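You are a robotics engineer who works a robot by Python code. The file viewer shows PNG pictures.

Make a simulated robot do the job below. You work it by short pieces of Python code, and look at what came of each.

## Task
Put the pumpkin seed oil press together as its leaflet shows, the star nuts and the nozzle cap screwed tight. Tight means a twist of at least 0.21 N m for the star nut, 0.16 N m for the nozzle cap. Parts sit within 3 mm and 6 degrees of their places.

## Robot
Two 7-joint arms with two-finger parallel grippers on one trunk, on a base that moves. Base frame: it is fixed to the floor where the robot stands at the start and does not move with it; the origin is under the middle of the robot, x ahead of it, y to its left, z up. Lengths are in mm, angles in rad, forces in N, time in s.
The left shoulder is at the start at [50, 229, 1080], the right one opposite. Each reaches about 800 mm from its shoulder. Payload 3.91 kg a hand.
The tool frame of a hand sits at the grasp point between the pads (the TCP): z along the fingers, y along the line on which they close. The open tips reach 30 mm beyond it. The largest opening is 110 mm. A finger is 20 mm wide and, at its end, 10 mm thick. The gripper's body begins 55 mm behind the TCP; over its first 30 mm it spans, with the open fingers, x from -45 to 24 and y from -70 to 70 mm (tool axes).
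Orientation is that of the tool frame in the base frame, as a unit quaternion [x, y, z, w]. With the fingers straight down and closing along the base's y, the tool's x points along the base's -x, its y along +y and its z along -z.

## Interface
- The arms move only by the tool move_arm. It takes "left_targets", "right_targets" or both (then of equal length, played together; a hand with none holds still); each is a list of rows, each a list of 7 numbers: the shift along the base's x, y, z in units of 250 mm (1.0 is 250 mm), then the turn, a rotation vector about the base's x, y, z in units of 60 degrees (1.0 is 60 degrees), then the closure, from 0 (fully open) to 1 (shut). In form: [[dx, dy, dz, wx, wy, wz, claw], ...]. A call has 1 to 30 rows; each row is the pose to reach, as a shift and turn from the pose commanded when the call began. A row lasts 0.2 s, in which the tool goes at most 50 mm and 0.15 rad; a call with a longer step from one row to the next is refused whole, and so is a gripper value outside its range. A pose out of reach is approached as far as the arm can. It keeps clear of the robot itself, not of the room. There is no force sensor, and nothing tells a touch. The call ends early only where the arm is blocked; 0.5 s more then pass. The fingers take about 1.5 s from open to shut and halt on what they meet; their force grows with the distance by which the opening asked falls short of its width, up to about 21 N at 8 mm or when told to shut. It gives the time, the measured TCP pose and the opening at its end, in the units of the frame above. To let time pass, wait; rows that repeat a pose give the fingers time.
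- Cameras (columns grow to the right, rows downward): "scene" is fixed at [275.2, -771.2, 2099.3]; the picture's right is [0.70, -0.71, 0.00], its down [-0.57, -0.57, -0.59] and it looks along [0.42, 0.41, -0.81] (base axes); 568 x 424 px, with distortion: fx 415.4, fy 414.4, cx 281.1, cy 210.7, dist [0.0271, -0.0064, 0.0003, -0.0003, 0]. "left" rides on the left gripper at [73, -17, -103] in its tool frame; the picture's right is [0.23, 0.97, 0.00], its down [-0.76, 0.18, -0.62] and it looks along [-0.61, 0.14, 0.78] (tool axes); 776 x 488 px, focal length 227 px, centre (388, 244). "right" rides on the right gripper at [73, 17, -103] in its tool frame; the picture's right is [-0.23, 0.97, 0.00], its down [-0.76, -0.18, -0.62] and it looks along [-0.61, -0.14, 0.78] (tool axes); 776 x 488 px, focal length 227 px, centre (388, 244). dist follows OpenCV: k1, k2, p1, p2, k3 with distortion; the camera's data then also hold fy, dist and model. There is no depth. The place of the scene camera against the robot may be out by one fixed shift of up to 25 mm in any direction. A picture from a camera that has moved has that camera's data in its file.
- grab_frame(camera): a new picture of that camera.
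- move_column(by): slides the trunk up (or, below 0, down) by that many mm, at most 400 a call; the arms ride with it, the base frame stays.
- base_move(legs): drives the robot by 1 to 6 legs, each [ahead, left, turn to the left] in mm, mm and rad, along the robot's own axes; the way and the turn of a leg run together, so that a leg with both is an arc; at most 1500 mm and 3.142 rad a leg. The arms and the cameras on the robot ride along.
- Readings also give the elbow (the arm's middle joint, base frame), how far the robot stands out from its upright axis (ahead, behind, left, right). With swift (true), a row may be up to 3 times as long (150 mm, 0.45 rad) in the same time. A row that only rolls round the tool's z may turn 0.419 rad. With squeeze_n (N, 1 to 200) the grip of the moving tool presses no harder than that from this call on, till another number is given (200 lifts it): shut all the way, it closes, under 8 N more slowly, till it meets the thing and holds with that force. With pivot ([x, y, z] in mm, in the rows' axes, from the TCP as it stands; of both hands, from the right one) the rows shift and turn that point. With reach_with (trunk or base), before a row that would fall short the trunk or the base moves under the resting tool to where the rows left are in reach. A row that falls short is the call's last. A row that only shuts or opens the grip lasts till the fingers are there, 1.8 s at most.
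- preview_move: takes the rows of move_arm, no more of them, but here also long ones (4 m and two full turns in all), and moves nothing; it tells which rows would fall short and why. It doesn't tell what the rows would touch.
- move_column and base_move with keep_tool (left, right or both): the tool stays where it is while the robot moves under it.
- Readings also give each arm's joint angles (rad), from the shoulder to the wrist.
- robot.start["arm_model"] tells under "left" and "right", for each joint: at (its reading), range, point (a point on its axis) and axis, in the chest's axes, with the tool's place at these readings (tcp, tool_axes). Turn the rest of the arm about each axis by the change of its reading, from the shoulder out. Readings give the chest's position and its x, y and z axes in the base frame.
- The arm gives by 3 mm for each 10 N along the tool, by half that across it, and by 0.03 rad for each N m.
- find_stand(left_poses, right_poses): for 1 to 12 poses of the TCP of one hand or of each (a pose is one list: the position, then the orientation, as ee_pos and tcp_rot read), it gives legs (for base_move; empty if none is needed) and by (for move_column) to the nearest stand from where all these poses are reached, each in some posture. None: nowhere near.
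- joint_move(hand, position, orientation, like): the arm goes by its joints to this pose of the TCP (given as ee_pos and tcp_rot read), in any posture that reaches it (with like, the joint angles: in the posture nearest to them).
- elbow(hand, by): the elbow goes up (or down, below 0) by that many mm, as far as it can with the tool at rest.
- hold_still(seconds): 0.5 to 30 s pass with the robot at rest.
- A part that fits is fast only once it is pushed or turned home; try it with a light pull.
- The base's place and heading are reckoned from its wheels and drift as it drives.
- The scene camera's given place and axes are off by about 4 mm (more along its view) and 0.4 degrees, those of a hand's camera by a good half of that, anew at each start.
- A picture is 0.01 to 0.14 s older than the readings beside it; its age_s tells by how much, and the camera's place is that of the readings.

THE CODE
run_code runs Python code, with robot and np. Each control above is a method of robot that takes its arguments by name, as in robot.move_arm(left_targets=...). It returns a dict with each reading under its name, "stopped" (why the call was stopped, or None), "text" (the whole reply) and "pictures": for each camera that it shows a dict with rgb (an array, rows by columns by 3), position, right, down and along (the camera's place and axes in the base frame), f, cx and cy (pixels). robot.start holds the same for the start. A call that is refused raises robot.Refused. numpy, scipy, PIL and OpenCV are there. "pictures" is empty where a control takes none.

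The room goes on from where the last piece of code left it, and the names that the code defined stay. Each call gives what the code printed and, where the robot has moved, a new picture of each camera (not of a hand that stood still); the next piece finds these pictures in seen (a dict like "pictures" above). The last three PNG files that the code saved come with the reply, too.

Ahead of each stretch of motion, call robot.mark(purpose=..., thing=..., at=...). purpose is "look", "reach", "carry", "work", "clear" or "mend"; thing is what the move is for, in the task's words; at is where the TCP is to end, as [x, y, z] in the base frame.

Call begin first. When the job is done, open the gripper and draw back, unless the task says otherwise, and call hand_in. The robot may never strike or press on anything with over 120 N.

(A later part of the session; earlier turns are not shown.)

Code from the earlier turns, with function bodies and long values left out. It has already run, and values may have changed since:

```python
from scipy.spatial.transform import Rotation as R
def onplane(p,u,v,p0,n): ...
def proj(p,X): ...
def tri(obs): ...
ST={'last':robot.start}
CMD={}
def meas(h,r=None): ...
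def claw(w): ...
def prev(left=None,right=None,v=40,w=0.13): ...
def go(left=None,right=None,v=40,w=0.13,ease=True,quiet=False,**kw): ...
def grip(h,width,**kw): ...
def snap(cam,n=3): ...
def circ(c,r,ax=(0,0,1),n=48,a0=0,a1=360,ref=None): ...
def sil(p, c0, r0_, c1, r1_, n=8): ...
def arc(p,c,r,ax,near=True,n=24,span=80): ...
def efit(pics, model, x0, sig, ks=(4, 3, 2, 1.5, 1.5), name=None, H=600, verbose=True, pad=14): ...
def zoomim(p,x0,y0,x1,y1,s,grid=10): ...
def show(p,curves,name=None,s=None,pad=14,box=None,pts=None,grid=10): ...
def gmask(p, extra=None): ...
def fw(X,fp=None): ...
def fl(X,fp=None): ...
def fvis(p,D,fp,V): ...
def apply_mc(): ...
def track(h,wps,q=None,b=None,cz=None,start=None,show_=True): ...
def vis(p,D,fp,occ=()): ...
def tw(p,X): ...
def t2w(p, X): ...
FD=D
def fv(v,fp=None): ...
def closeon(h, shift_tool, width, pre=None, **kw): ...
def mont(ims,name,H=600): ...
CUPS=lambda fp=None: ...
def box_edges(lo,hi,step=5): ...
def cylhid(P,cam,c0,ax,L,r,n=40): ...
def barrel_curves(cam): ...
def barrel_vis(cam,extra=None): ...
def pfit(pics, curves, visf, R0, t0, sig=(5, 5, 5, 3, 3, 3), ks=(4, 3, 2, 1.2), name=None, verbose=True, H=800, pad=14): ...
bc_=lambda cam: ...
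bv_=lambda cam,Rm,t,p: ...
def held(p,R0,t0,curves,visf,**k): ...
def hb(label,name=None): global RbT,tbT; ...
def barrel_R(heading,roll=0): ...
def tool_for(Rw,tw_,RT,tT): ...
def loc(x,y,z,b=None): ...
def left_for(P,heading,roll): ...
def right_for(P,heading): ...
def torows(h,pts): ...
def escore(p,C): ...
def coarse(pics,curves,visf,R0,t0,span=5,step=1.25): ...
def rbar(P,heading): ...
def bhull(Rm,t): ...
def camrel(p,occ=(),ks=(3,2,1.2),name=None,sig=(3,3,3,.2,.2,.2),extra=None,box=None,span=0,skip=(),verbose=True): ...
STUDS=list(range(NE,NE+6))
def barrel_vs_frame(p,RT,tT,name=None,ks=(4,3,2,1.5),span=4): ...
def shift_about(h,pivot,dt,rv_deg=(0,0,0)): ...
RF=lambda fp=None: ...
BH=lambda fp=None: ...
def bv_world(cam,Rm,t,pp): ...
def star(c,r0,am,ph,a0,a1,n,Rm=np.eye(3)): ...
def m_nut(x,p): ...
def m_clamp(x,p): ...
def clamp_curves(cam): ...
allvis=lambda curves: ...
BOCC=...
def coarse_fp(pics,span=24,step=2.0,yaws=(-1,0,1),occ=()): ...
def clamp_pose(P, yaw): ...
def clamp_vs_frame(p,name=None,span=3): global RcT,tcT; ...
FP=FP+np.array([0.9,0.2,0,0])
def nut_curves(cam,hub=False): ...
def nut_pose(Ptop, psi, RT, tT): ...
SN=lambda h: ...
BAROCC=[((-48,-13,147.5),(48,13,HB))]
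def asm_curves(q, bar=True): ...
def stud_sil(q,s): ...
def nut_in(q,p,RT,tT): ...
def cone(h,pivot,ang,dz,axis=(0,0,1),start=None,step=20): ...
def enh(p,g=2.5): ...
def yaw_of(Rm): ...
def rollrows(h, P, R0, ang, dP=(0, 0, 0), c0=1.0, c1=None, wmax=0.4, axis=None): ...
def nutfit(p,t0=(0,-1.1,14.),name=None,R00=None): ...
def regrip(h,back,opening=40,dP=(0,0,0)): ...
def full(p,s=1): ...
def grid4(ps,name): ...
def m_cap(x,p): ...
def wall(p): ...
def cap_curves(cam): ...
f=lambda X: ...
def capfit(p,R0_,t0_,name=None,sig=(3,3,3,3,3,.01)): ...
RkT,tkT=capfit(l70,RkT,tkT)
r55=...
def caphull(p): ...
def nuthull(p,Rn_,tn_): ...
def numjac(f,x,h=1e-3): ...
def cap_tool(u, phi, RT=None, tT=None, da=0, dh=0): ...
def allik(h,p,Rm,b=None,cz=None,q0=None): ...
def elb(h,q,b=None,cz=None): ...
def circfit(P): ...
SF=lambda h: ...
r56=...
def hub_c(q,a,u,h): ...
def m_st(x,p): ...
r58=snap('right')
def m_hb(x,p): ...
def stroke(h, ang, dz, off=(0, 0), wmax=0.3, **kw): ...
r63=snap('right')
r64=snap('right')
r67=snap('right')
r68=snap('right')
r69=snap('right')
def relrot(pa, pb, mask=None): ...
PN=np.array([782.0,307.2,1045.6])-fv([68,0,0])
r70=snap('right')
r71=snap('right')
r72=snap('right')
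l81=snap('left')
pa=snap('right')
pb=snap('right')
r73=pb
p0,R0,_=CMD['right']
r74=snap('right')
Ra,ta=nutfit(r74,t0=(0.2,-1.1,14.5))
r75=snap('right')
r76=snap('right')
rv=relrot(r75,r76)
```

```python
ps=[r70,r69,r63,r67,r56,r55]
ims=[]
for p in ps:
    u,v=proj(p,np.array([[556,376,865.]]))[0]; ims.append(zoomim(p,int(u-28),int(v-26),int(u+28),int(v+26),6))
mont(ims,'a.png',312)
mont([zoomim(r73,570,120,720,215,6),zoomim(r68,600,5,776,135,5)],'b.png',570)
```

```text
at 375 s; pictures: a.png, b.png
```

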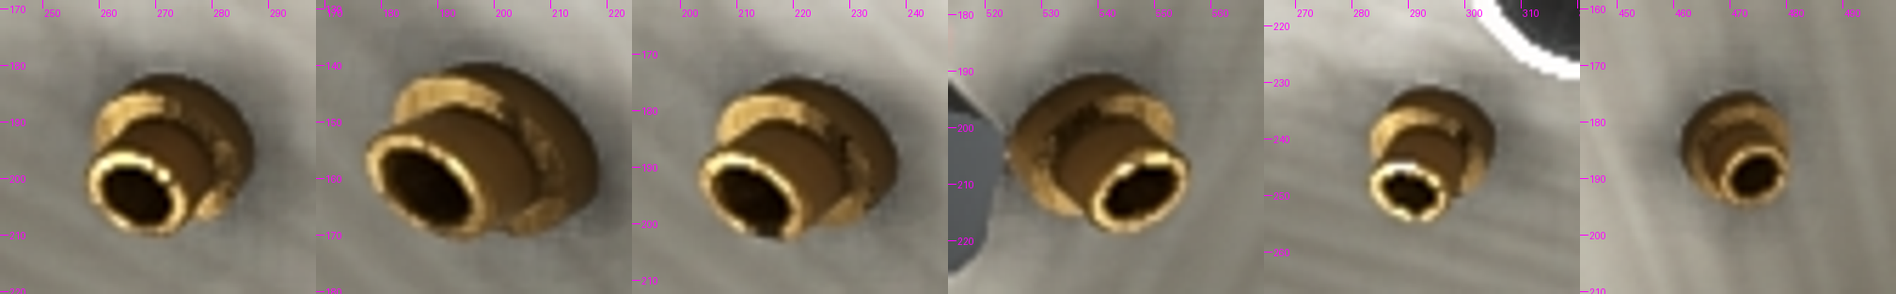

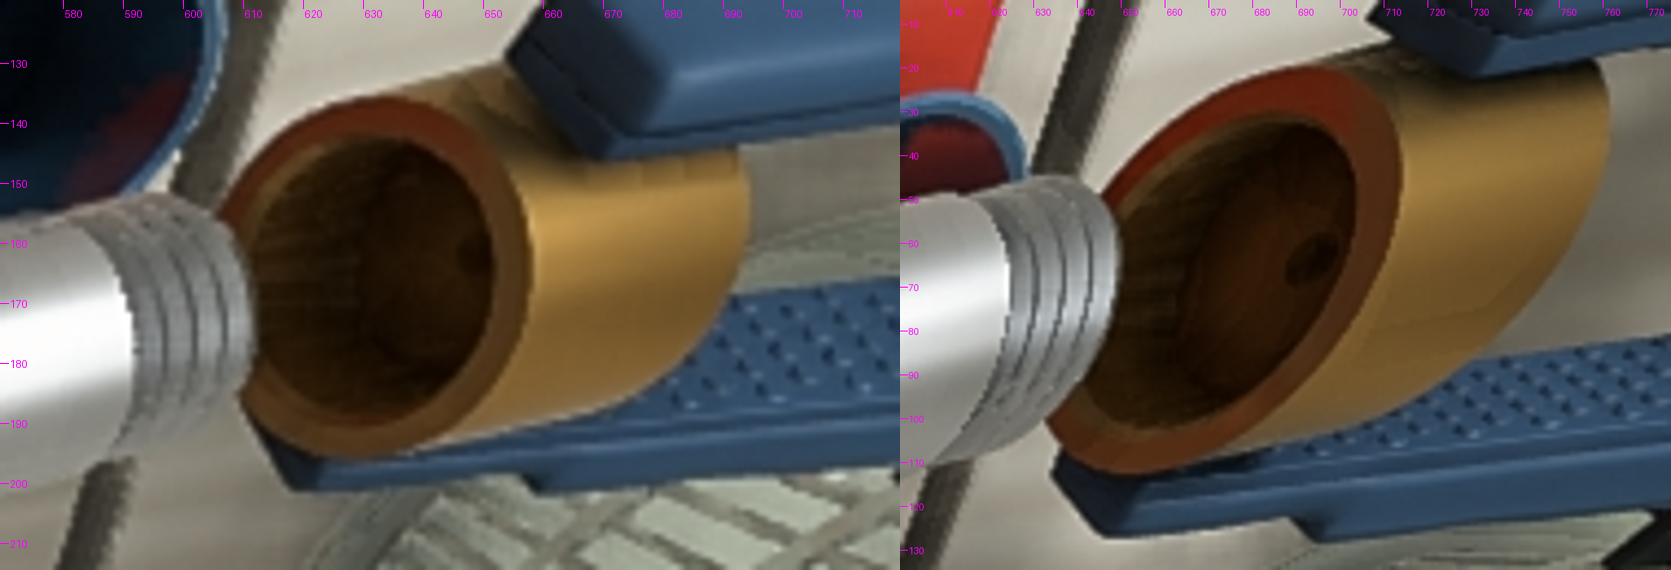

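```python
NUTS=[((-49,-15,157),(-19,15,177)),((19,-15,157),(49,15,177))]
OCC=BOCC+BAROCC+NUTS
Q={}
for n,p in dict(r73=r73,r68=r68,r58=r58,r64=r64,r70=r70,r69=r69,r67=r67,r76=r76).items():
    gmask(p,CUPS()); Q[n]=camrel(p,occ=OCC,span=2,skip=STUDS)
    Q[n].pop('mask',None)
U=fv([0,1,0])
def m_end(x,p):
    a,h,r,ue,rt=x
    return list(sil(p,fw([a,100,h]),r,fw([a,130,h]),r,6))+[arc(p,fw([a,133,h]),r,U,near=True,n=12,span=65)]
ps=[Q[n] for n in ('r73','r68','r58','r64')]
def m_end(x,p):
    a,h,r,u0=x
    return list(sil(p,fw([a,100,h]),r,fw([a,130,h]),r,6))+[arc(p,fw([a,u0,h]),r,U,near=True,n=12,span=60)]
xe=efit(ps,m_end,[0.3,127.4,17.1,134],[2,2,.3,3],ks=(3,2,1.2),name='a.png',H=330)
def m_rim(x,p):
    a,u,h,ri,ta_,th_=x; ax=fv([np.radians(ta_),1,np.radians(th_)]); ax/=np.linalg.norm(ax); c=fw([a,u,h])
    return [arc(p,c,22,ax,near=True,n=20,span=110),arc(p,c,ri,ax,near=True,n=20,span=100),arc(p,c+ax*20,22,ax,near=True,n=8,span=25)]
xr=efit(ps,m_rim,[0.3,178,127.4,17.5,0,0],[3,3,3,1,1,1],ks=(5,3,2,1.2),name='b.png',H=330)
```

```text
camrel shift [-1.6 -0.3 -0.3] rot [0.01, -0.04, -0.11] sd [0.53, 0.71, 0.57] med 0.12 n 64
camrel shift [-2.8 -1.6 -1.5] rot [0.08, 0.16, -0.09] sd [0.49, 0.87, 1.1] med 0.18 n 31
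camrel shift [-0.2 -1.8 -1.4] rot [-0.07, 0.11, -0.15] sd [0.49, 0.56, 0.56] med 0.20 n 63
camrel shift [ 1.4 -0.5 -0.9] rot [-0.08, 0.07, -0.19] sd [0.51, 0.51, 0.55] med 0.12 n 61
camrel shift [ 2.2 -0.1 -0.6] rot [-0.09, 0.04, 0.01] sd [0.67, 0.58, 1.09] med 0.13 n 36
camrel shift [ 0.6 -0.1 -0.4] rot [-0.12, 0.06, -0.02] sd [0.6, 0.84, 0.91] med 0.15 n 49
camrel shift [-1.6 -3.1 -1.9] rot [0.02, 0.07, 0.07] sd [0.55, 0.78, 0.59] med 0.14 n 60
camrel shift [-1.5 -0.2 -3. ] rot [-0.12, 0.15, 0.07] sd [0.62, 0.69, 0.62] med 0.16 n 51
fit [-0.95, 126.08, 17.19, 134.94] sd [0.11, 0.18, 0.11, 0.14] med px [0.21, 0.29, 0.22, 0.23] [14, 4, 11, 10]
fit [-0.01, 178.72, 125.48, 17.77, 0.79, 0.47] sd [0.08, 0.13, 0.13, 0.08, 0.34, 0.37] med px [0.19, 0.27, 0.44, 0.3] [44, 15, 15, 10]
at 375 s; pictures: a.png, b.png
```

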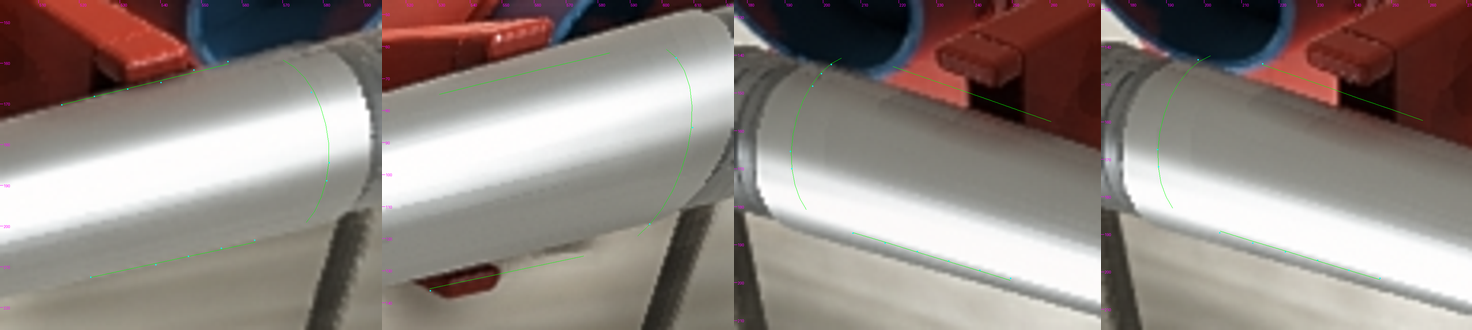

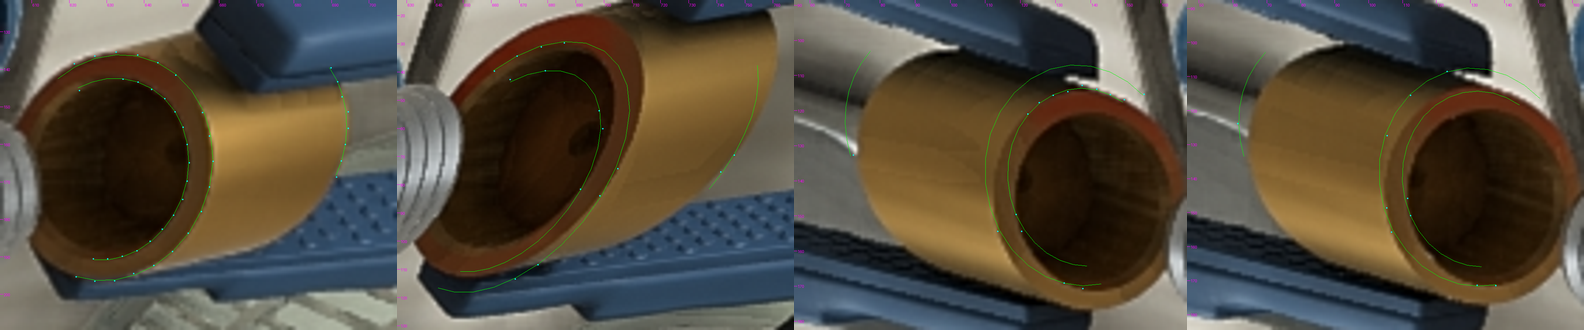

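```python
def search(ps,model,x0,ranges):
    import itertools
    best=(-1,None)
    for d in itertools.product(*ranges):
        x=np.array(x0,float); x[:len(d)]+=d
        s=sum(escore(p,model(x,p)) for p in ps)
        if s>best[0]: best=(s,x)
    return best[1]
g=np.arange(-6,6.1,1)
def m_end(x,p):
    a,h,u0,r=x
    return list(sil(p,fw([a,100,h]),r,fw([a,132,h]),r,6))+[arc(p,fw([a,u0,h]),r,U,near=True,n=12,span=60)]
x0=search(ps,m_end,[0,129,138,17.1],[g,g,np.arange(-4,4.1,1)]); print(x0)
xe=efit(ps,m_end,x0,[2,2,3,.3],ks=(2,1.5,1.2),name='a.png',H=330)
x0=search(ps,m_rim,[0,177,129,17.7,0,0],[g,np.arange(-4,4.1,1),g]); print(x0)
xr=efit(ps,m_rim,x0,[3,3,3,1,1,1],ks=(3,2,1.2),name='b.png',H=330)
```

```text
[ -4.  127.  141.   17.1]
fit [-4.27, 125.99, 141.32, 17.24] sd [0.07, 0.16, 0.13, 0.07] med px [0.48, 0.14, 0.26, 0.26] [6, 18, 24, 24]
[ -4.  178.  126.   17.7   0.    0. ]
fit [-3.98, 178.41, 125.99, 17.83, -0.79, 0.46] sd [0.06, 0.12, 0.12, 0.06, 0.29, 0.24] med px [0.44, 0.24, 0.57, 0.22] [13, 40, 29, 44]
at 375 s; pictures: a.png, b.png
```

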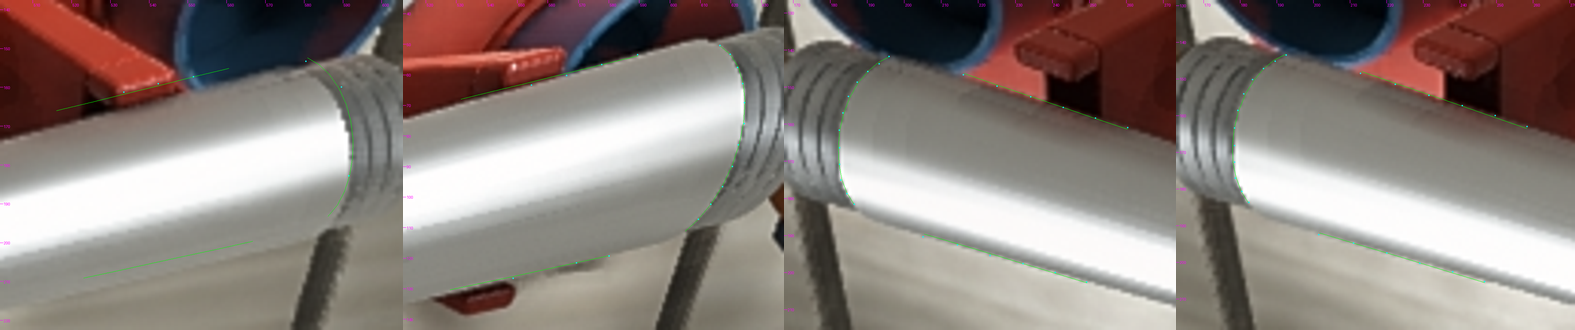

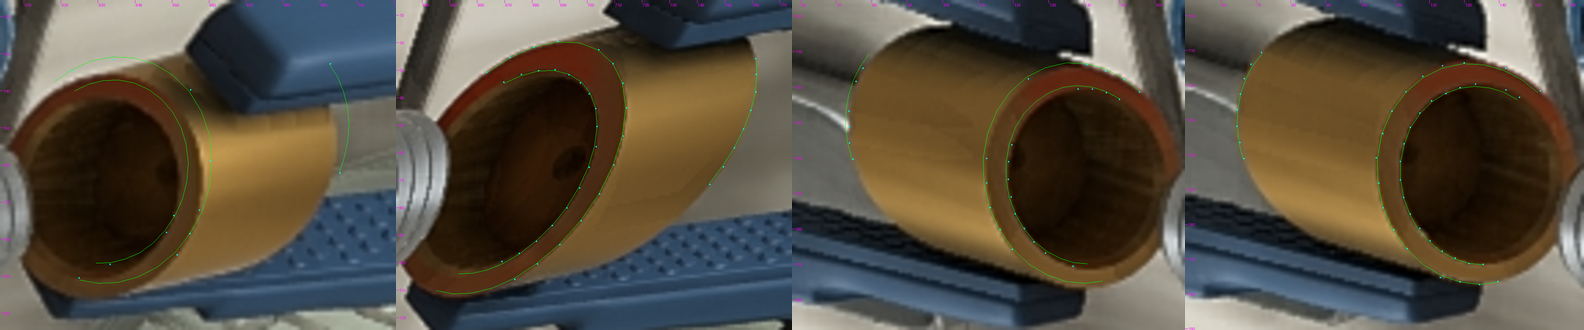

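```python
ims=[]
for n in ('r73','r68'):
    q=Q[n]; V=vis(q,FD,FP,OCC); ims.append(show(q,fvis(q,FD,FP,V)))
mont(ims,'a.png',520)
q=Q['r64']; V=vis(q,FD,FP,OCC); show(q,fvis(q,FD,FP,V),'b.png')
print(FD)
```

```text
{'ua': np.float64(-40.3616504434123), 'ub': np.float64(229.14703807387733), 'hw': np.float64(51.28387802785774), 'tp': np.float64(7.7597088881917005), 'tu': np.float64(16.20490036994506), 'W': np.float64(43.674647388249774), 'nw': np.float64(21.472454419918865), 'zn': np.float64(106.72673797863227), 'zp': np.float64(139.20993199766923), 'sw': np.float64(33.79017021550467), 'zs': np.float64(170.25433797700416), 'rs': 3.85, 'u1': np.float64(109.12493791494111), 'u2': np.float64(119.23999011258144), 's2': np.float64(23.45895822562978), 'zf': np.float64(110.51231406198988), 'ze': np.float64(121.10318481816857), 'te': np.float64(4.450186804912453), 'uA': 71.7, 'rA': 25.0, 'uB': 187.0, 'rB': 28.0, 'rh': 12.0, 'rw': 3.0}
at 375 s; pictures: a.png, b.png
```

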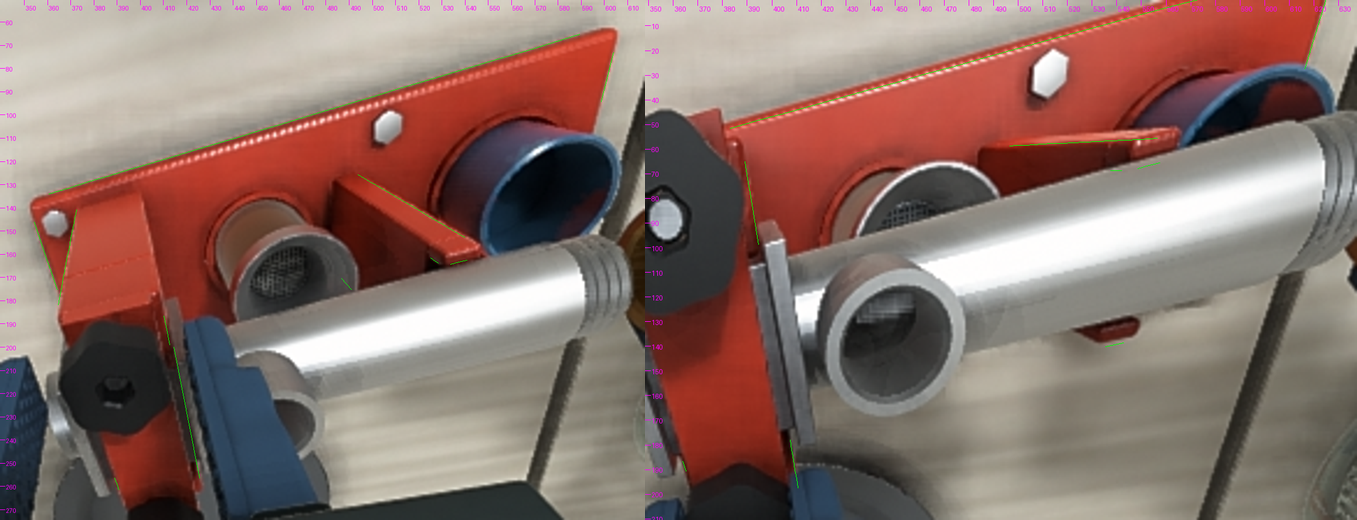

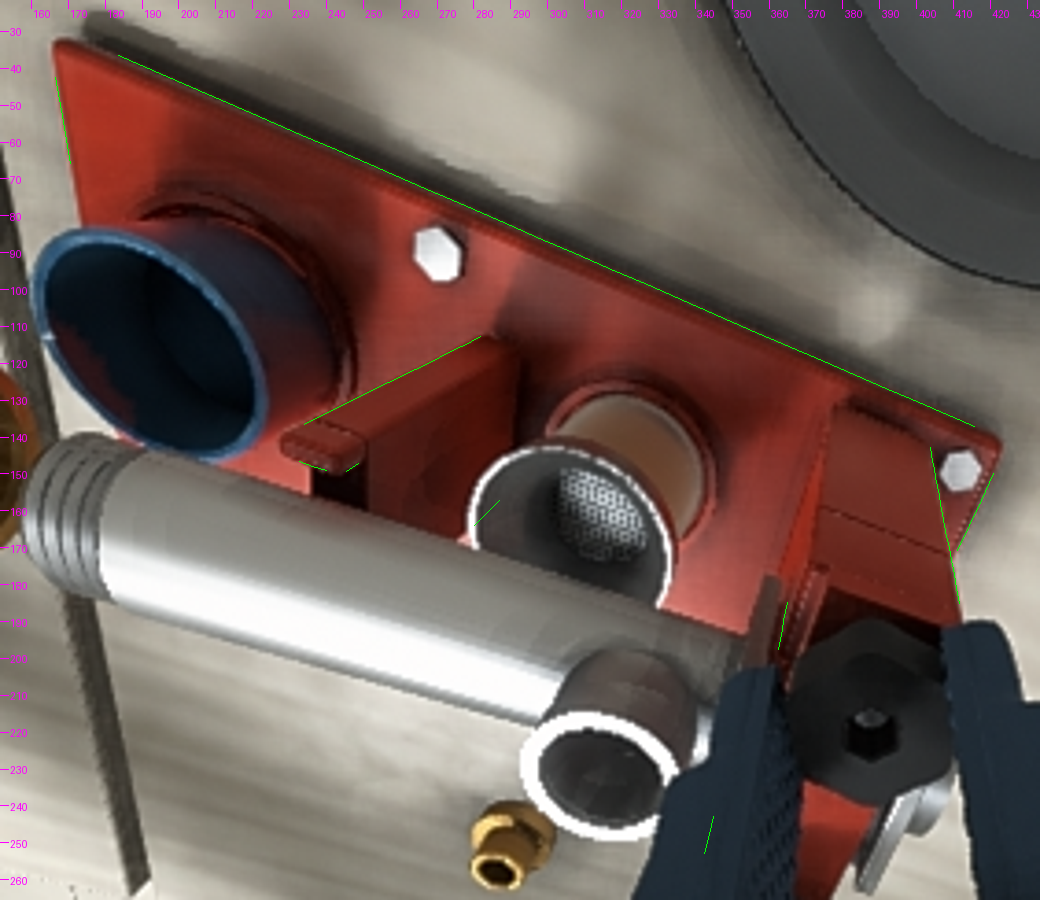

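```python
Z=np.array([0,0,1.])
def m_bush(x,p):
    cx,cy,z0,tf,H,rf,rs,ri=x; c=np.array([cx,cy,z0])
    return [arc(p,c,rf,Z,near=True,n=16,span=70),arc(p,c+Z*tf,rf,Z,near=True,n=16,span=70),arc(p,c+Z*tf,rs,Z,near=True,n=10,span=55),circ(c+Z*H,rs,n=20),circ(c+Z*H,ri,n=18)]
pb_=[Q['r70'],Q['r69'],Q['r67'],Q['r64']]
c0=tri([(Q['r70'],266.6,202.8),(Q['r69'],187,161.5),(Q['r67'],547.5,211.5)]); print(c0)
xb=efit(pb_,m_bush,[c0[0][0],c0[0][1],851,8,c0[0][2]-851,16,10.5,7.5],[3,3,2,2,3,2,2,2],ks=(3,2,1.5,1.2),name='a.png',H=330)
wl=[cap_tool(150,a,da=-2) for a in (-30,0,30,50,60,70,80)]
track('left',wl)
print(ST['last'].get("left joints allow a turn about the tool's z of"))
```

```text
(array([555. , 374.3, 880.7]), [0.4, 1.3, 0.9])
fit [555.75, 373.7, 850.81, 11.52, 30.78, 16.42, 7.84, 7.79] sd [0.28, 0.09, 0.47, 0.28, 0.37, 0.18, 0.1, 0.11] med px [0.17, 0.38, 0.32, 0.25] [76, 68, 76, 75]
left [727.3 485.6 983.9] [1.12, 0.81, -1.36, 1.02, -0.31, 1.43, -1.29] err 0.0 elbow [ 434.5  679.  1092.7]
left [725.4 485.4 984.4] [1.05, 0.87, -1.26, 1.14, -0.38, 1.31, -1.76] err 0.0 elbow [ 414.8  690.7 1086.5]
left [723.6 485.2 984. ] [0.94, 0.91, -1.13, 1.23, -0.41, 1.21, -2.25] err 0.0 elbow [ 396.2  696.9 1074.4]
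left [722.6 485.1 983.1] [0.86, 0.91, -1.04, 1.26, -0.42, 1.17, -2.6] err 0.0 elbow [ 386.2  697.  1063. ]
left [722.2 485.1 982.6] [0.82, 0.91, -0.99, 1.27, -0.42, 1.16, -2.77] err 0.0 elbow [ 382.3  695.8 1056.5]
left [721.9 485.1 982. ] [0.78, 0.9, -0.94, 1.27, -0.43, 1.16, -2.95] err 0.0 elbow [ 379.2  693.6 1049.4]
left [721.7 485.  981.4] [0.59, 0.77, -0.57, 1.27, -0.69, 1.25, -2.98] err 0.0 elbow [ 371.7  667.8 1005.9]
None
at 375 s; pictures: a.png
```

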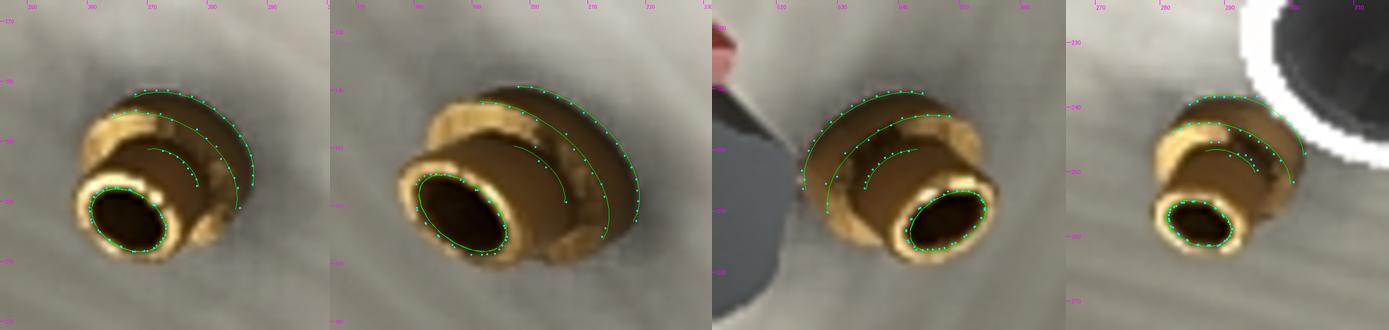

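```python
def about(h,pivot,axis,ang,dt=(0,0,0),start=None):
    p0,R0=start or CMD[h][:2]; Rr=R.from_rotvec(np.array(axis)*np.radians(ang)).as_matrix()
    return pivot+Rr@(p0-pivot)+np.array(dt),Rr@R0
p0,R0,_=CMD['left']
tkT_=tkT-[0,0.75,0]
rim=p0+R0@tkT_
pl_,Rl_=about('left',rim,-U,-10,dt=fv([-0.6,-20.5,0.3]))
BU=np.array([555.7,373.7,850.8])
pr,Rr_,_=CMD['right']
wr=[(pr+[0,0,42],Rr_,claw(46),25),(np.array([600,352,1060.]),Rr_,claw(46)),(BU+[0,0,140],Rr_,claw(46)),(BU+[0,0,78],Rr_,claw(44),25)]
track('right',wr)
r=prev(left=[(pl_,Rl_,1.0)],right=wr)
if 'short' not in r['text']:
    robot.mark(purpose='carry',thing='nozzle cap',at=[float(x) for x in pl_])
    r=go(left=[(pl_,Rl_,1.0)],right=wr,v=36)
    l83=snap('left'); r77=snap('right'); apply_mc()
```

```text
right [ 713.8  301.9 1087.1] [1.54, 0.03, -1.21, 1.22, 1.41, -1.9, 1.81] err 0.0 elbow [ 610.6   35.5 1183.8]
right [ 600.  352. 1060.] [1.45, -0.07, -1.24, 1.51, 1.42, -1.9, 2.19] err 0.0 elbow [ 602.9   66.4 1156.2]
right [555.7 373.7 990.8] [1.32, -0.13, -1.37, 1.58, 1.32, -1.8, 2.3] err 0.0 elbow [ 591.6   82.1 1117. ]
right [555.7 373.7 928.8] [1.23, -0.11, -1.47, 1.55, 1.23, -1.7, 2.27] err 0.0 elbow [ 584.7   76.1 1087.8]
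12 rows: every row is in reach
t 377.9 stopped None base [228.2, 212.7, 0.111] chest z 1182.1
  left [727.2 493.7 983.1] err [-0.7  0.5 -1.1] 0.2deg w 43.5 elbow [433.3, 681.9, 1088.2] q [1.127, 0.81, -1.358, 1.002, -0.309, 1.452, -1.285]
  right [555.3 372.1 929.5] err [-0.4 -1.6  0.7] 0.4deg w 43.9 elbow [598.7, 75.2, 1128.4] q [1.393, -0.082, -1.604, 1.58, 1.395, -1.55, 2.321]
at 378 s; pictures: scene, right, left
```

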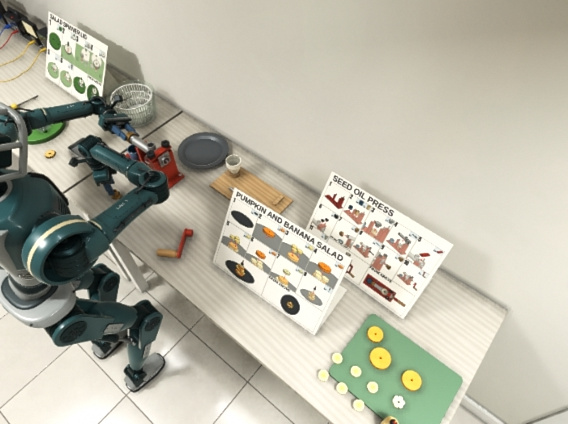

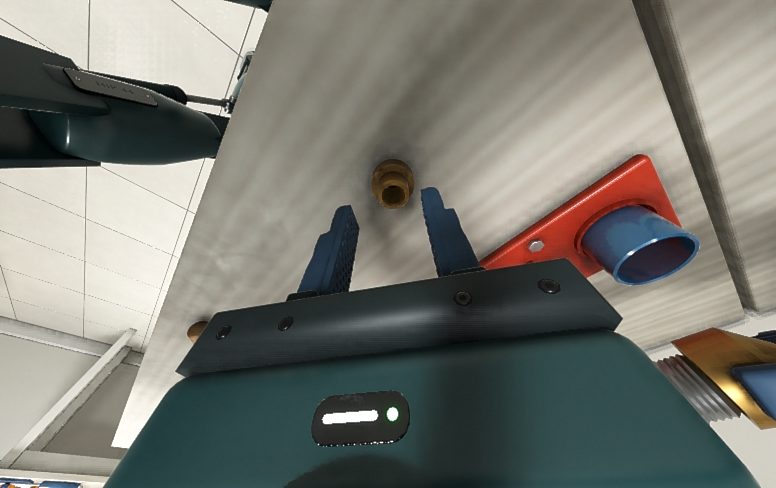

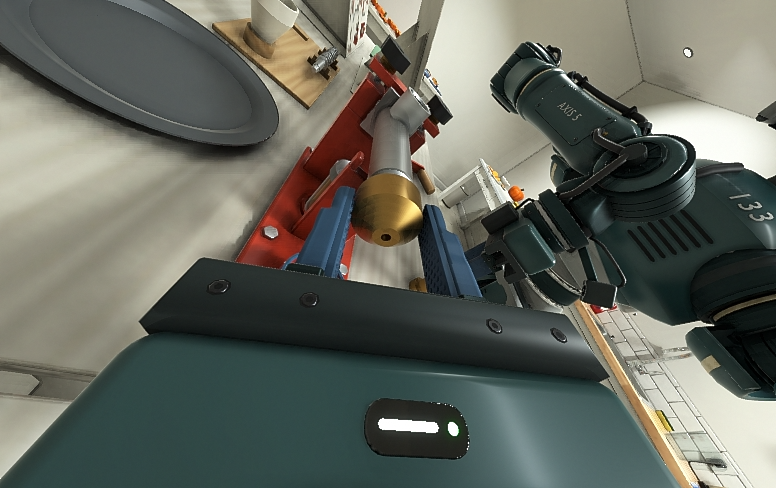

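```python
def m_side(x,p):
    # barrel thread silhouette and the cap's rim
    hb,hc,uc,ue=x
    return list(sil(p,fw([-2.5,146,hb]),16.6,fw([-2.5,153,hb]),16.6,4))+[arc(p,fw([-2.5,uc,hc]),22,U,near=True,n=20,span=80)]+list(sil(p,fw([-2.5,uc+2,hc]),22,fw([-2.5,uc+18,hc]),22,5))
xs=search([r77],m_side,[128,128,158,155],[np.arange(-4,4.1,.5)]*3); print(xs)
xs=efit([r77],m_side,xs,[2,2,2,1],ks=(2,1.2))
ims=[show(enh(r77,1.3),m_side(xs,r77),box=(640,310,776,440),s=6)]
l83.pop('mask',None)
RkT,tkT=capfit(l83,RkT,tkT,sig=(1,1,1,1,1,.01))
def m_bl(x,p):
    return list(sil(p,fw([x[0],70,x[1]]),17.15,fw([x[0],138,x[1]]),17.15,10))+[arc(p,fw([x[0],141.3,x[1]]),17.15,U,near=True,n=12,span=55)]
xl=search([l83],m_bl,[-2,128],[np.arange(-4,4.1,.5)]*2); xl=efit([l83],m_bl,xl,[2,2],ks=(2,1.2))
print('cap rim in l83',fl(t2w(l83,tkT)),'tip',fl(t2w(l83,tkT+RkT[:,2]*32.5)))
ims.append(show(l83,m_bl(xl,l83),box=(345,110,435,200),s=8.6))
mont(ims,'a.png',780)
```

```text
[126.5 129.5 156.  155. ]
fit [126.48, 128.87, 155.98, 155.0] sd [0.13, 0.1, 0.07, 1.0] med px [0.17] [25]
pfit d [-0.05, -0.08, 0.01, -0.17, 0.17, 0.0] sd [0.23, 0.21, 0.37, 0.44, 0.35, 0.01] med 0.16 n 50
cap rim centre in tool [ 2.   0.6 34.2] axis [-0.2  0.  -1. ] tilt 9.7
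fit [-1.76, 125.81] sd [0.14, 0.17] med px [0.37] [27]
cap rim in l83 [ -1.7 155.8 125.6] tip [ -1.8 188.3 125.4]
at 378 s; pictures: a.png
```

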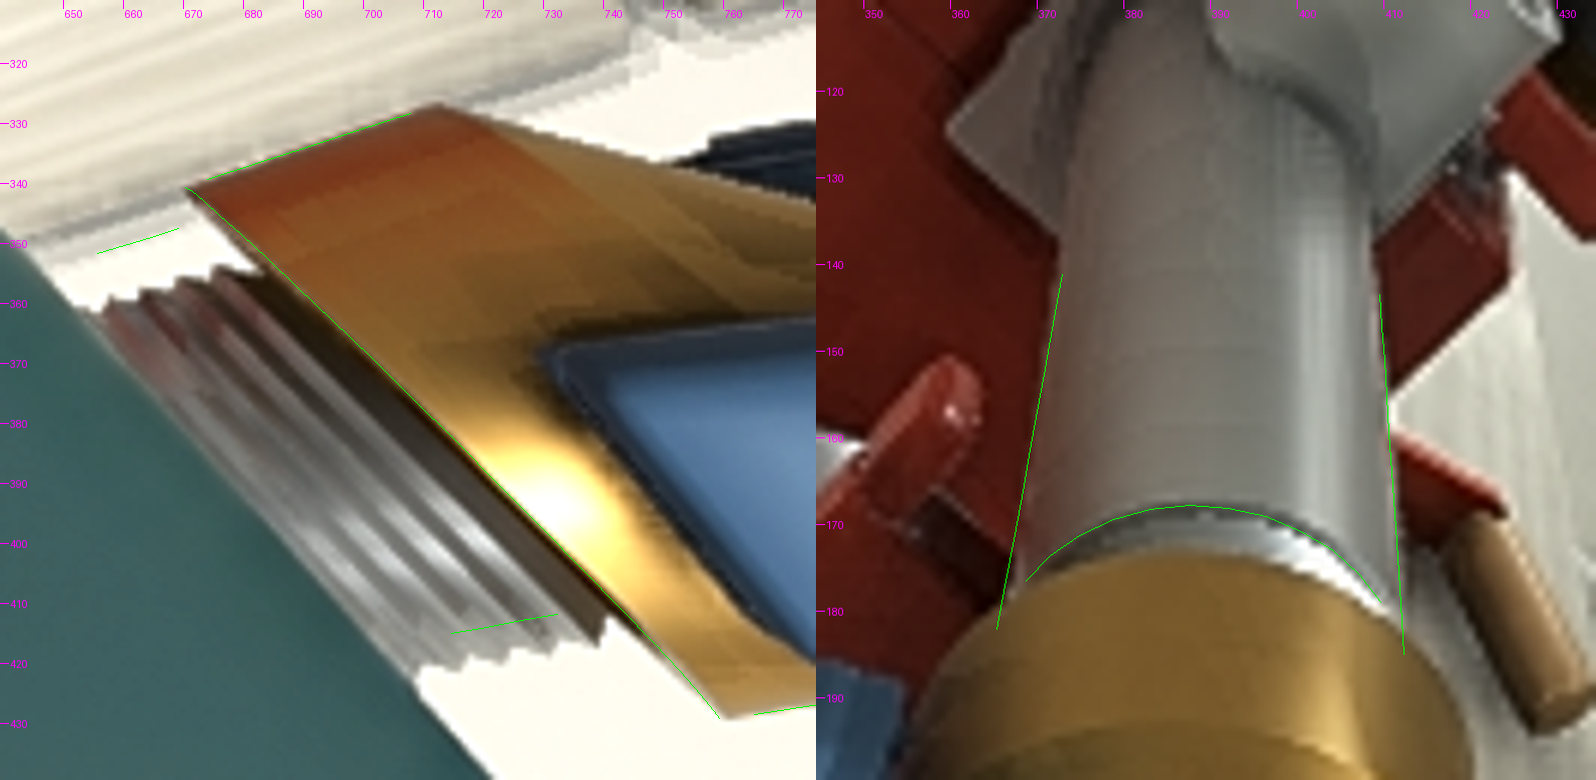

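```python
A_=fv([1,0,0])
def side(p,u,v,a=-2.5): return fl(onplane(p,u,v,fw([a,0,0]),A_))
for uv in [(675.5,354),(669,356),(738.5,417),(731.5,418),(670.5,340.5),(760,429)]: print(uv,side(r77,*uv))
```

```text
(675.5, 354) [ -2.5 153.1 113.2]
(669, 356) [ -2.5 149.8 113.2]
(738.5, 417) [ -2.5 153.3 145.6]
(731.5, 418) [ -2.5 150.7 145.5]
(670.5, 340.5) [ -2.5 156.5 105.7]
(760, 429) [ -2.5 156.2 150.9]
at 378 s; pictures: none, as the robot has not moved
```

```python
p0,R0,_=CMD['left']
r=go(left=[(p0+fv([0.4,-1,1.1]),R0,1.0,3),(p0+fv([0.4,-7.5,1.1]),R0,1.0,4)])
l84=snap('left'); r78=snap('right'); apply_mc()
def m_rs(x,p):
    uc,hc=x
    return [arc(p,fw([-2.5,uc,hc]),22,U,near=True,n=20,span=78)]+list(sil(p,fw([-2.5,uc+2,hc]),22,fw([-2.5,uc+18,hc]),22,5))
def capside(p,u0,h0=129.5):
    x=search([p],m_rs,[u0,h0],[np.arange(-5,5.1,.5),np.arange(-2,2.1,.5)]); return efit([p],m_rs,x,[2,2],ks=(2,1.2))
x=capside(r78,149)
mont([show(enh(r78,1.3),m_rs(x,r78),box=(640,310,776,440),s=6),zoomim(l84,345,130,435,220,8)],'a.png',700)
print('left err in frame',R.from_euler('z',-FP[3],degrees=True).apply(meas('left')[0]-CMD['left'][0]))
```

```text
t 379.2 stopped None base [228.2, 212.8, 0.113] chest z 1182.1
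  left [727.5 487.7 984.5] err [-1.6  1.9 -0.8] 0.2deg w 43.5 elbow [433.6, 680.2, 1088.7] q [1.127, 0.813, -1.356, 1.026, -0.312, 1.428, -1.276]
  right [555.3 372.4 929.8] err [-0.4 -1.3  1. ] 0.3deg w 43.9 elbow [598.7, 75.2, 1128.4] q [1.393, -0.082, -1.602, 1.58, 1.395, -1.55, 2.323]
fit [150.35, 129.5] sd [0.07, 0.09] med px [0.29] [28]
left err in frame [-1.4  2.1 -0.8]
at 379 s; pictures: scene, left, a.png
```

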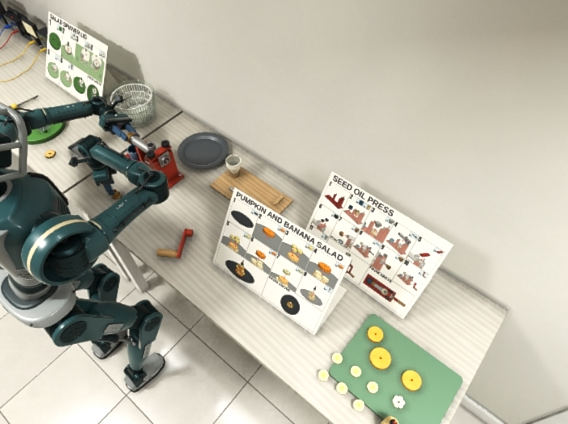

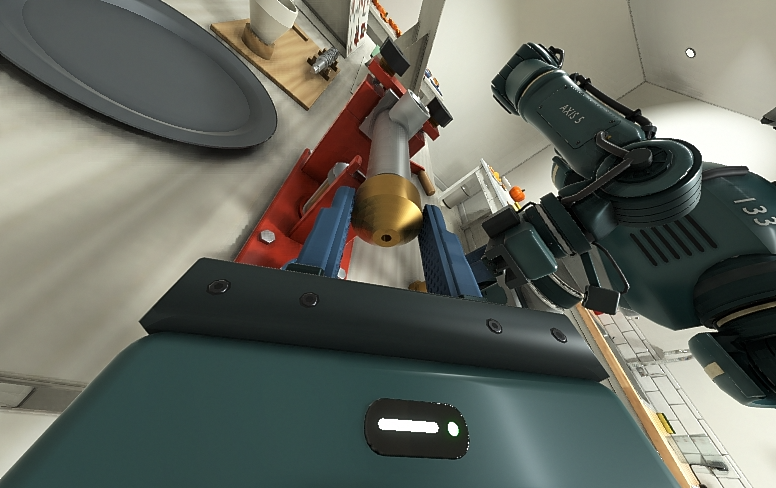

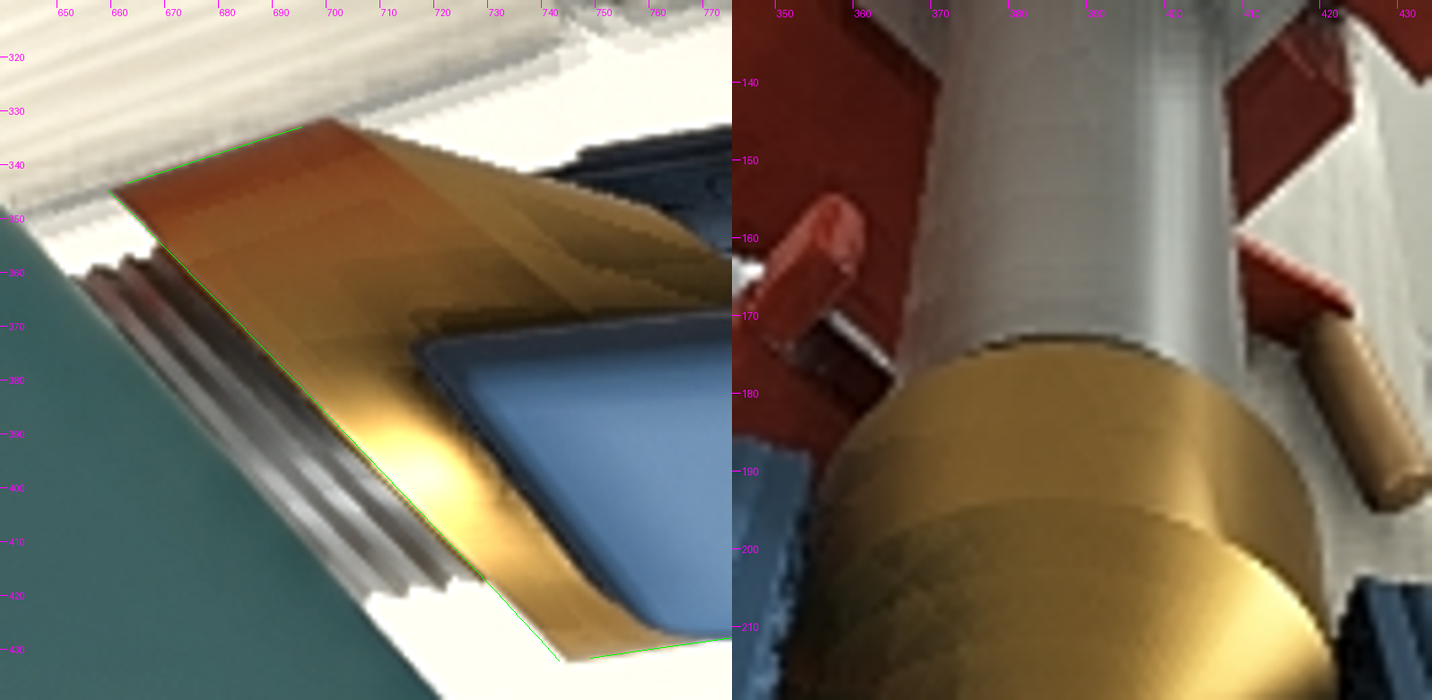

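```python
p0,R0,_=CMD['left']
rim=p0+R0@tkT_; UB=fv([-0.01,1,0.004]); UB/=np.linalg.norm(UB)
print('cap axis in frame',R.from_euler('z',-FP[3],degrees=True).apply(R0@RkT[:,2]).round(3).tolist())
w_=cone('left',rim,100,0.6,axis=-UB,step=5)
wl=[(a,b,1.0) for a,b in w_]
r=prev(left=wl,w=0.12)
if 'short' not in r['text']:
    robot.mark(purpose='work',thing='nozzle cap',at=[float(x) for x in w_[-1][0]])
    r=go(left=wl,w=0.12)
    l85=snap('left'); r79=snap('right'); apply_mc()
    x=capside(r79,149.5)
    mont([show(enh(r79,1.3),m_rs(x,r79),box=(640,310,776,440),s=6),zoomim(l85,345,130,435,220,8)],'a.png',700)
    print('left err in frame',R.from_euler('z',-FP[3],degrees=True).apply(meas('left')[0]-CMD['left'][0]))
```

```text
cap axis in frame [-0.004, 1.0, -0.001]
17 rows: every row is in reach
t 383.0 stopped None base [228.2, 212.7, 0.111] chest z 1183.8
  left [721.2 486.9 981.5] err [-2.3  2.3 -2.4] 0.4deg w 43.6 elbow [377.0, 695.4, 1046.6] q [0.787, 0.902, -0.937, 1.297, -0.443, 1.143, -2.922]
  right [555.2 372.2 929.9] err [-0.5 -1.5  1.1] 0.3deg w 43.9 elbow [598.7, 75.2, 1128.4] q [1.393, -0.082, -1.604, 1.58, 1.395, -1.55, 2.321]
fit [149.5, 129.93] sd [0.07, 0.08] med px [0.32] [27]
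left err in frame [-2.   2.6 -2.4]
at 383 s; pictures: scene, left, a.png
```

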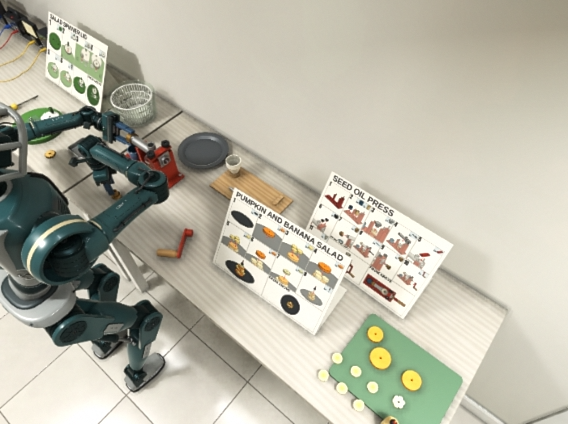

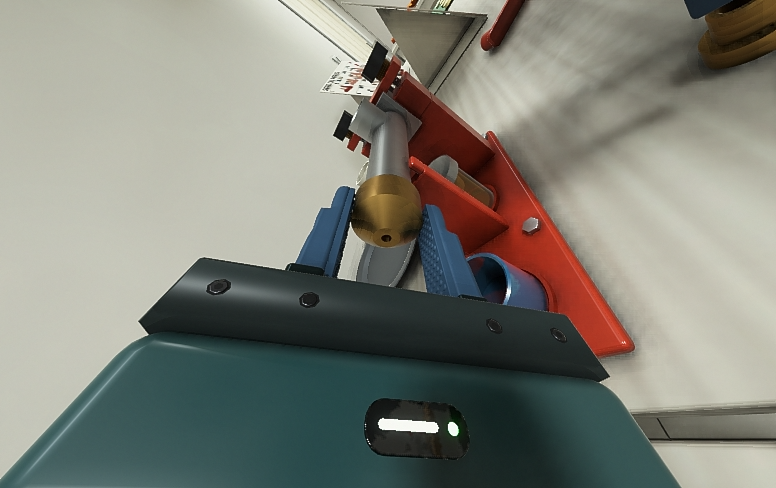

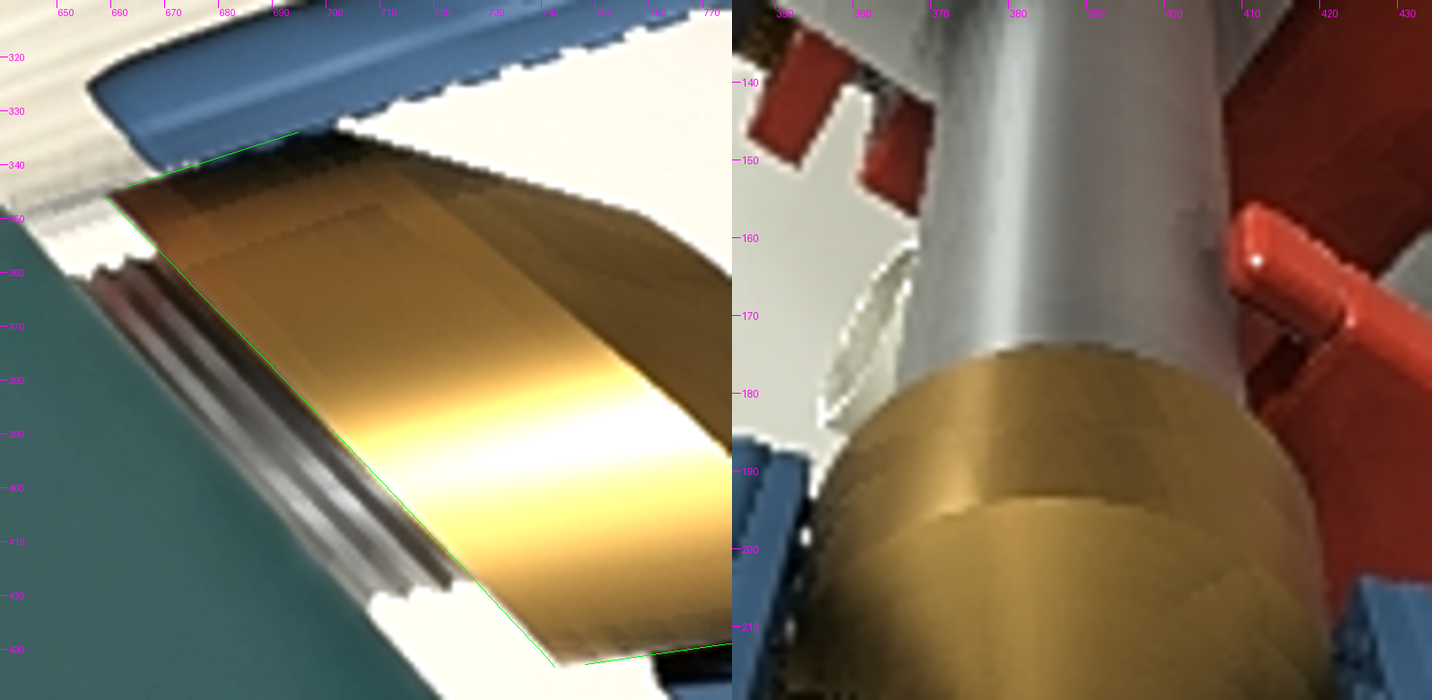

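```python
pr,Rr_=meas('right')
def boxc(c,ax,half):
    P=np.array([[i,j,k] for i in(-1,1) for j in(-1,1) for k in(-1,1)])*half@np.array(ax)+c
    return [P[[a,b]] for a in range(8) for b in range(a+1,8) if bin(a^b).count('1')==1]
axs=[[-0.23,0.97,0],[-0.76,-0.18,-0.62],[-0.61,-0.14,0.78]]
cc=np.array([73,17,-103.])-np.array(axs[2])*13
cur=[pr+e@Rr_.T for e in boxc(cc,axs,np.array([14,14,13.]))]
body=[pr+e@Rr_.T for e in boxc(np.array([-10.5,0,-70]),np.eye(3),np.array([34.5,70,15.]))]
show(enh(l84,1.6),cur+body,'a.png',box=(470,170,650,340),s=5.5)
ims=[]
for n,box in (('r73',(600,170,776,330)),('r68',(600,110,776,310))):
    q=Q[n]; ims.append(show(q,[fw(circ([167,387,113],101,n=60)),fw(circ([167,387,105],83,n=60)),fw(circ([167,387,-3],88,n=60))],box=box,s=5))
mont(ims,'b.png',800)
```

```text
at 383 s; pictures: a.png, b.png
```

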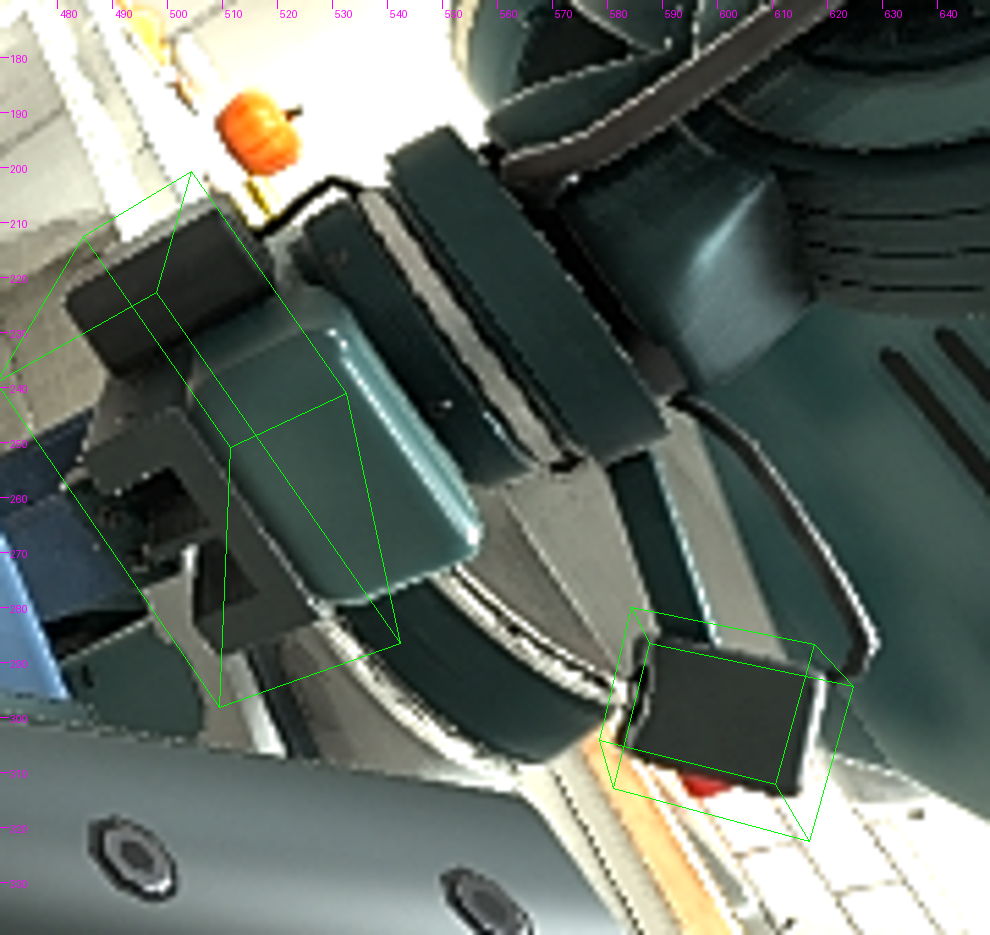

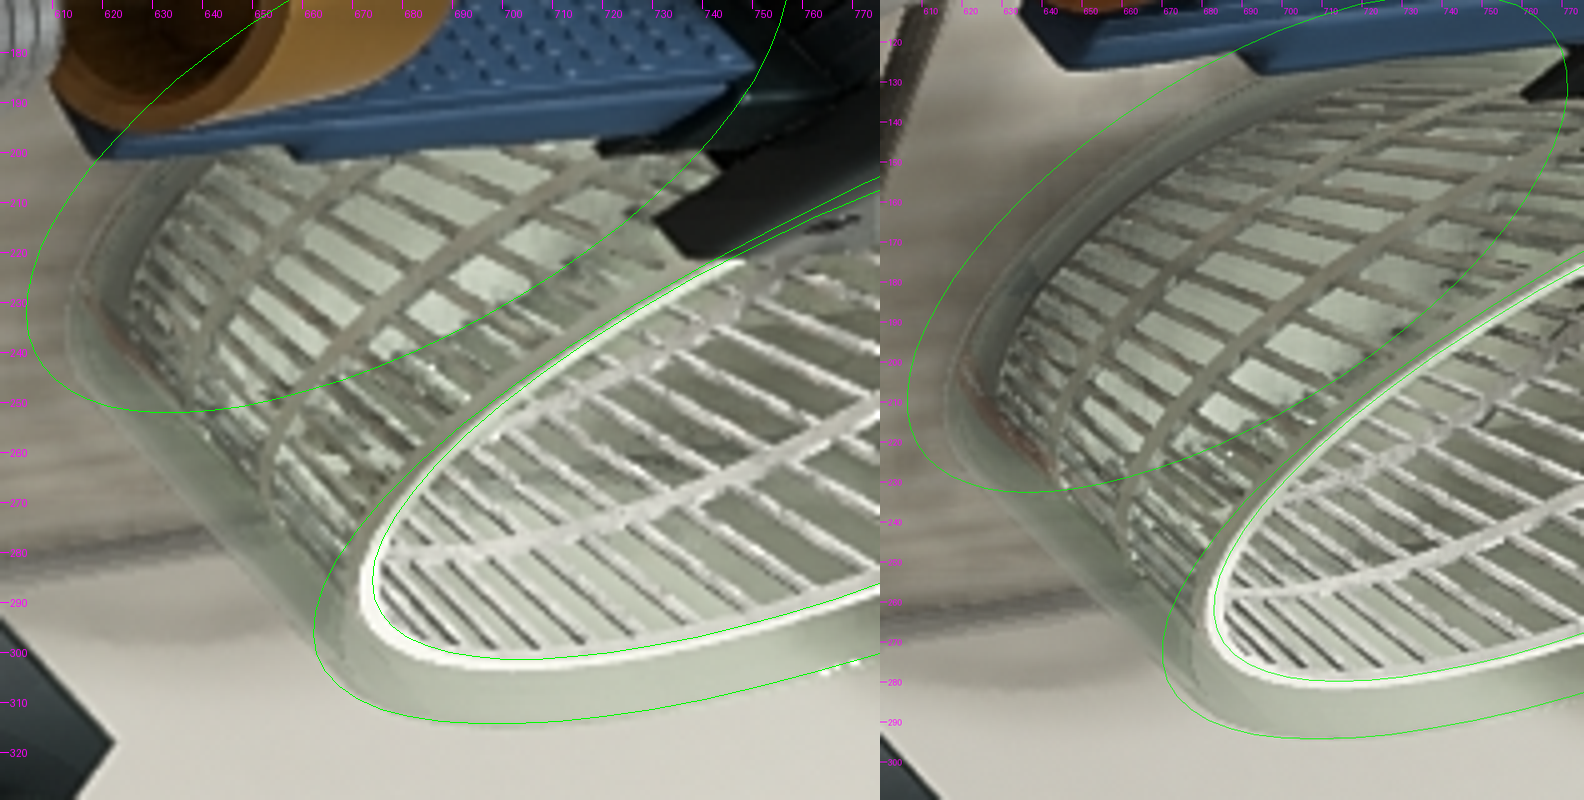

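```python
print(fl(tw(l84,tkT_)),fl(tw(l85,tkT_)))
p0,R0,_=CMD['left']
r=go(left=[(p0+fv([-1.3,4.0,-1.3]),R0,1.0,3)])
l86=snap('left'); r80=snap('right'); apply_mc()
x=capside(r80,149.5)
print('left err in frame',R.from_euler('z',-FP[3],degrees=True).apply(meas('left')[0]-CMD['left'][0]), fl(tw(l86,tkT_)))
```

```text
[ -1.2 152.  128. ] [ -2.1 151.9 126.5]
t 383.7 stopped None base [228.3, 212.6, 0.111] chest z 1182.9
  left [721.3 486.9 981.4] err [-0.5 -1.5 -1.2] 0.4deg w 43.6 elbow [377.0, 695.4, 1046.6] q [0.785, 0.902, -0.935, 1.295, -0.442, 1.147, -2.925]
  right [555.5 371.7 929.9] err [-0.2 -2.   1.1] 0.3deg w 43.9 elbow [598.7, 75.2, 1128.4] q [1.393, -0.082, -1.604, 1.58, 1.395, -1.55, 2.321]
fit [149.49, 129.86] sd [0.07, 0.1] med px [0.27] [27]
left err in frame [-0.6 -1.5 -1.2] [ -1.9 151.9 126.5]
at 384 s; pictures: scene
```

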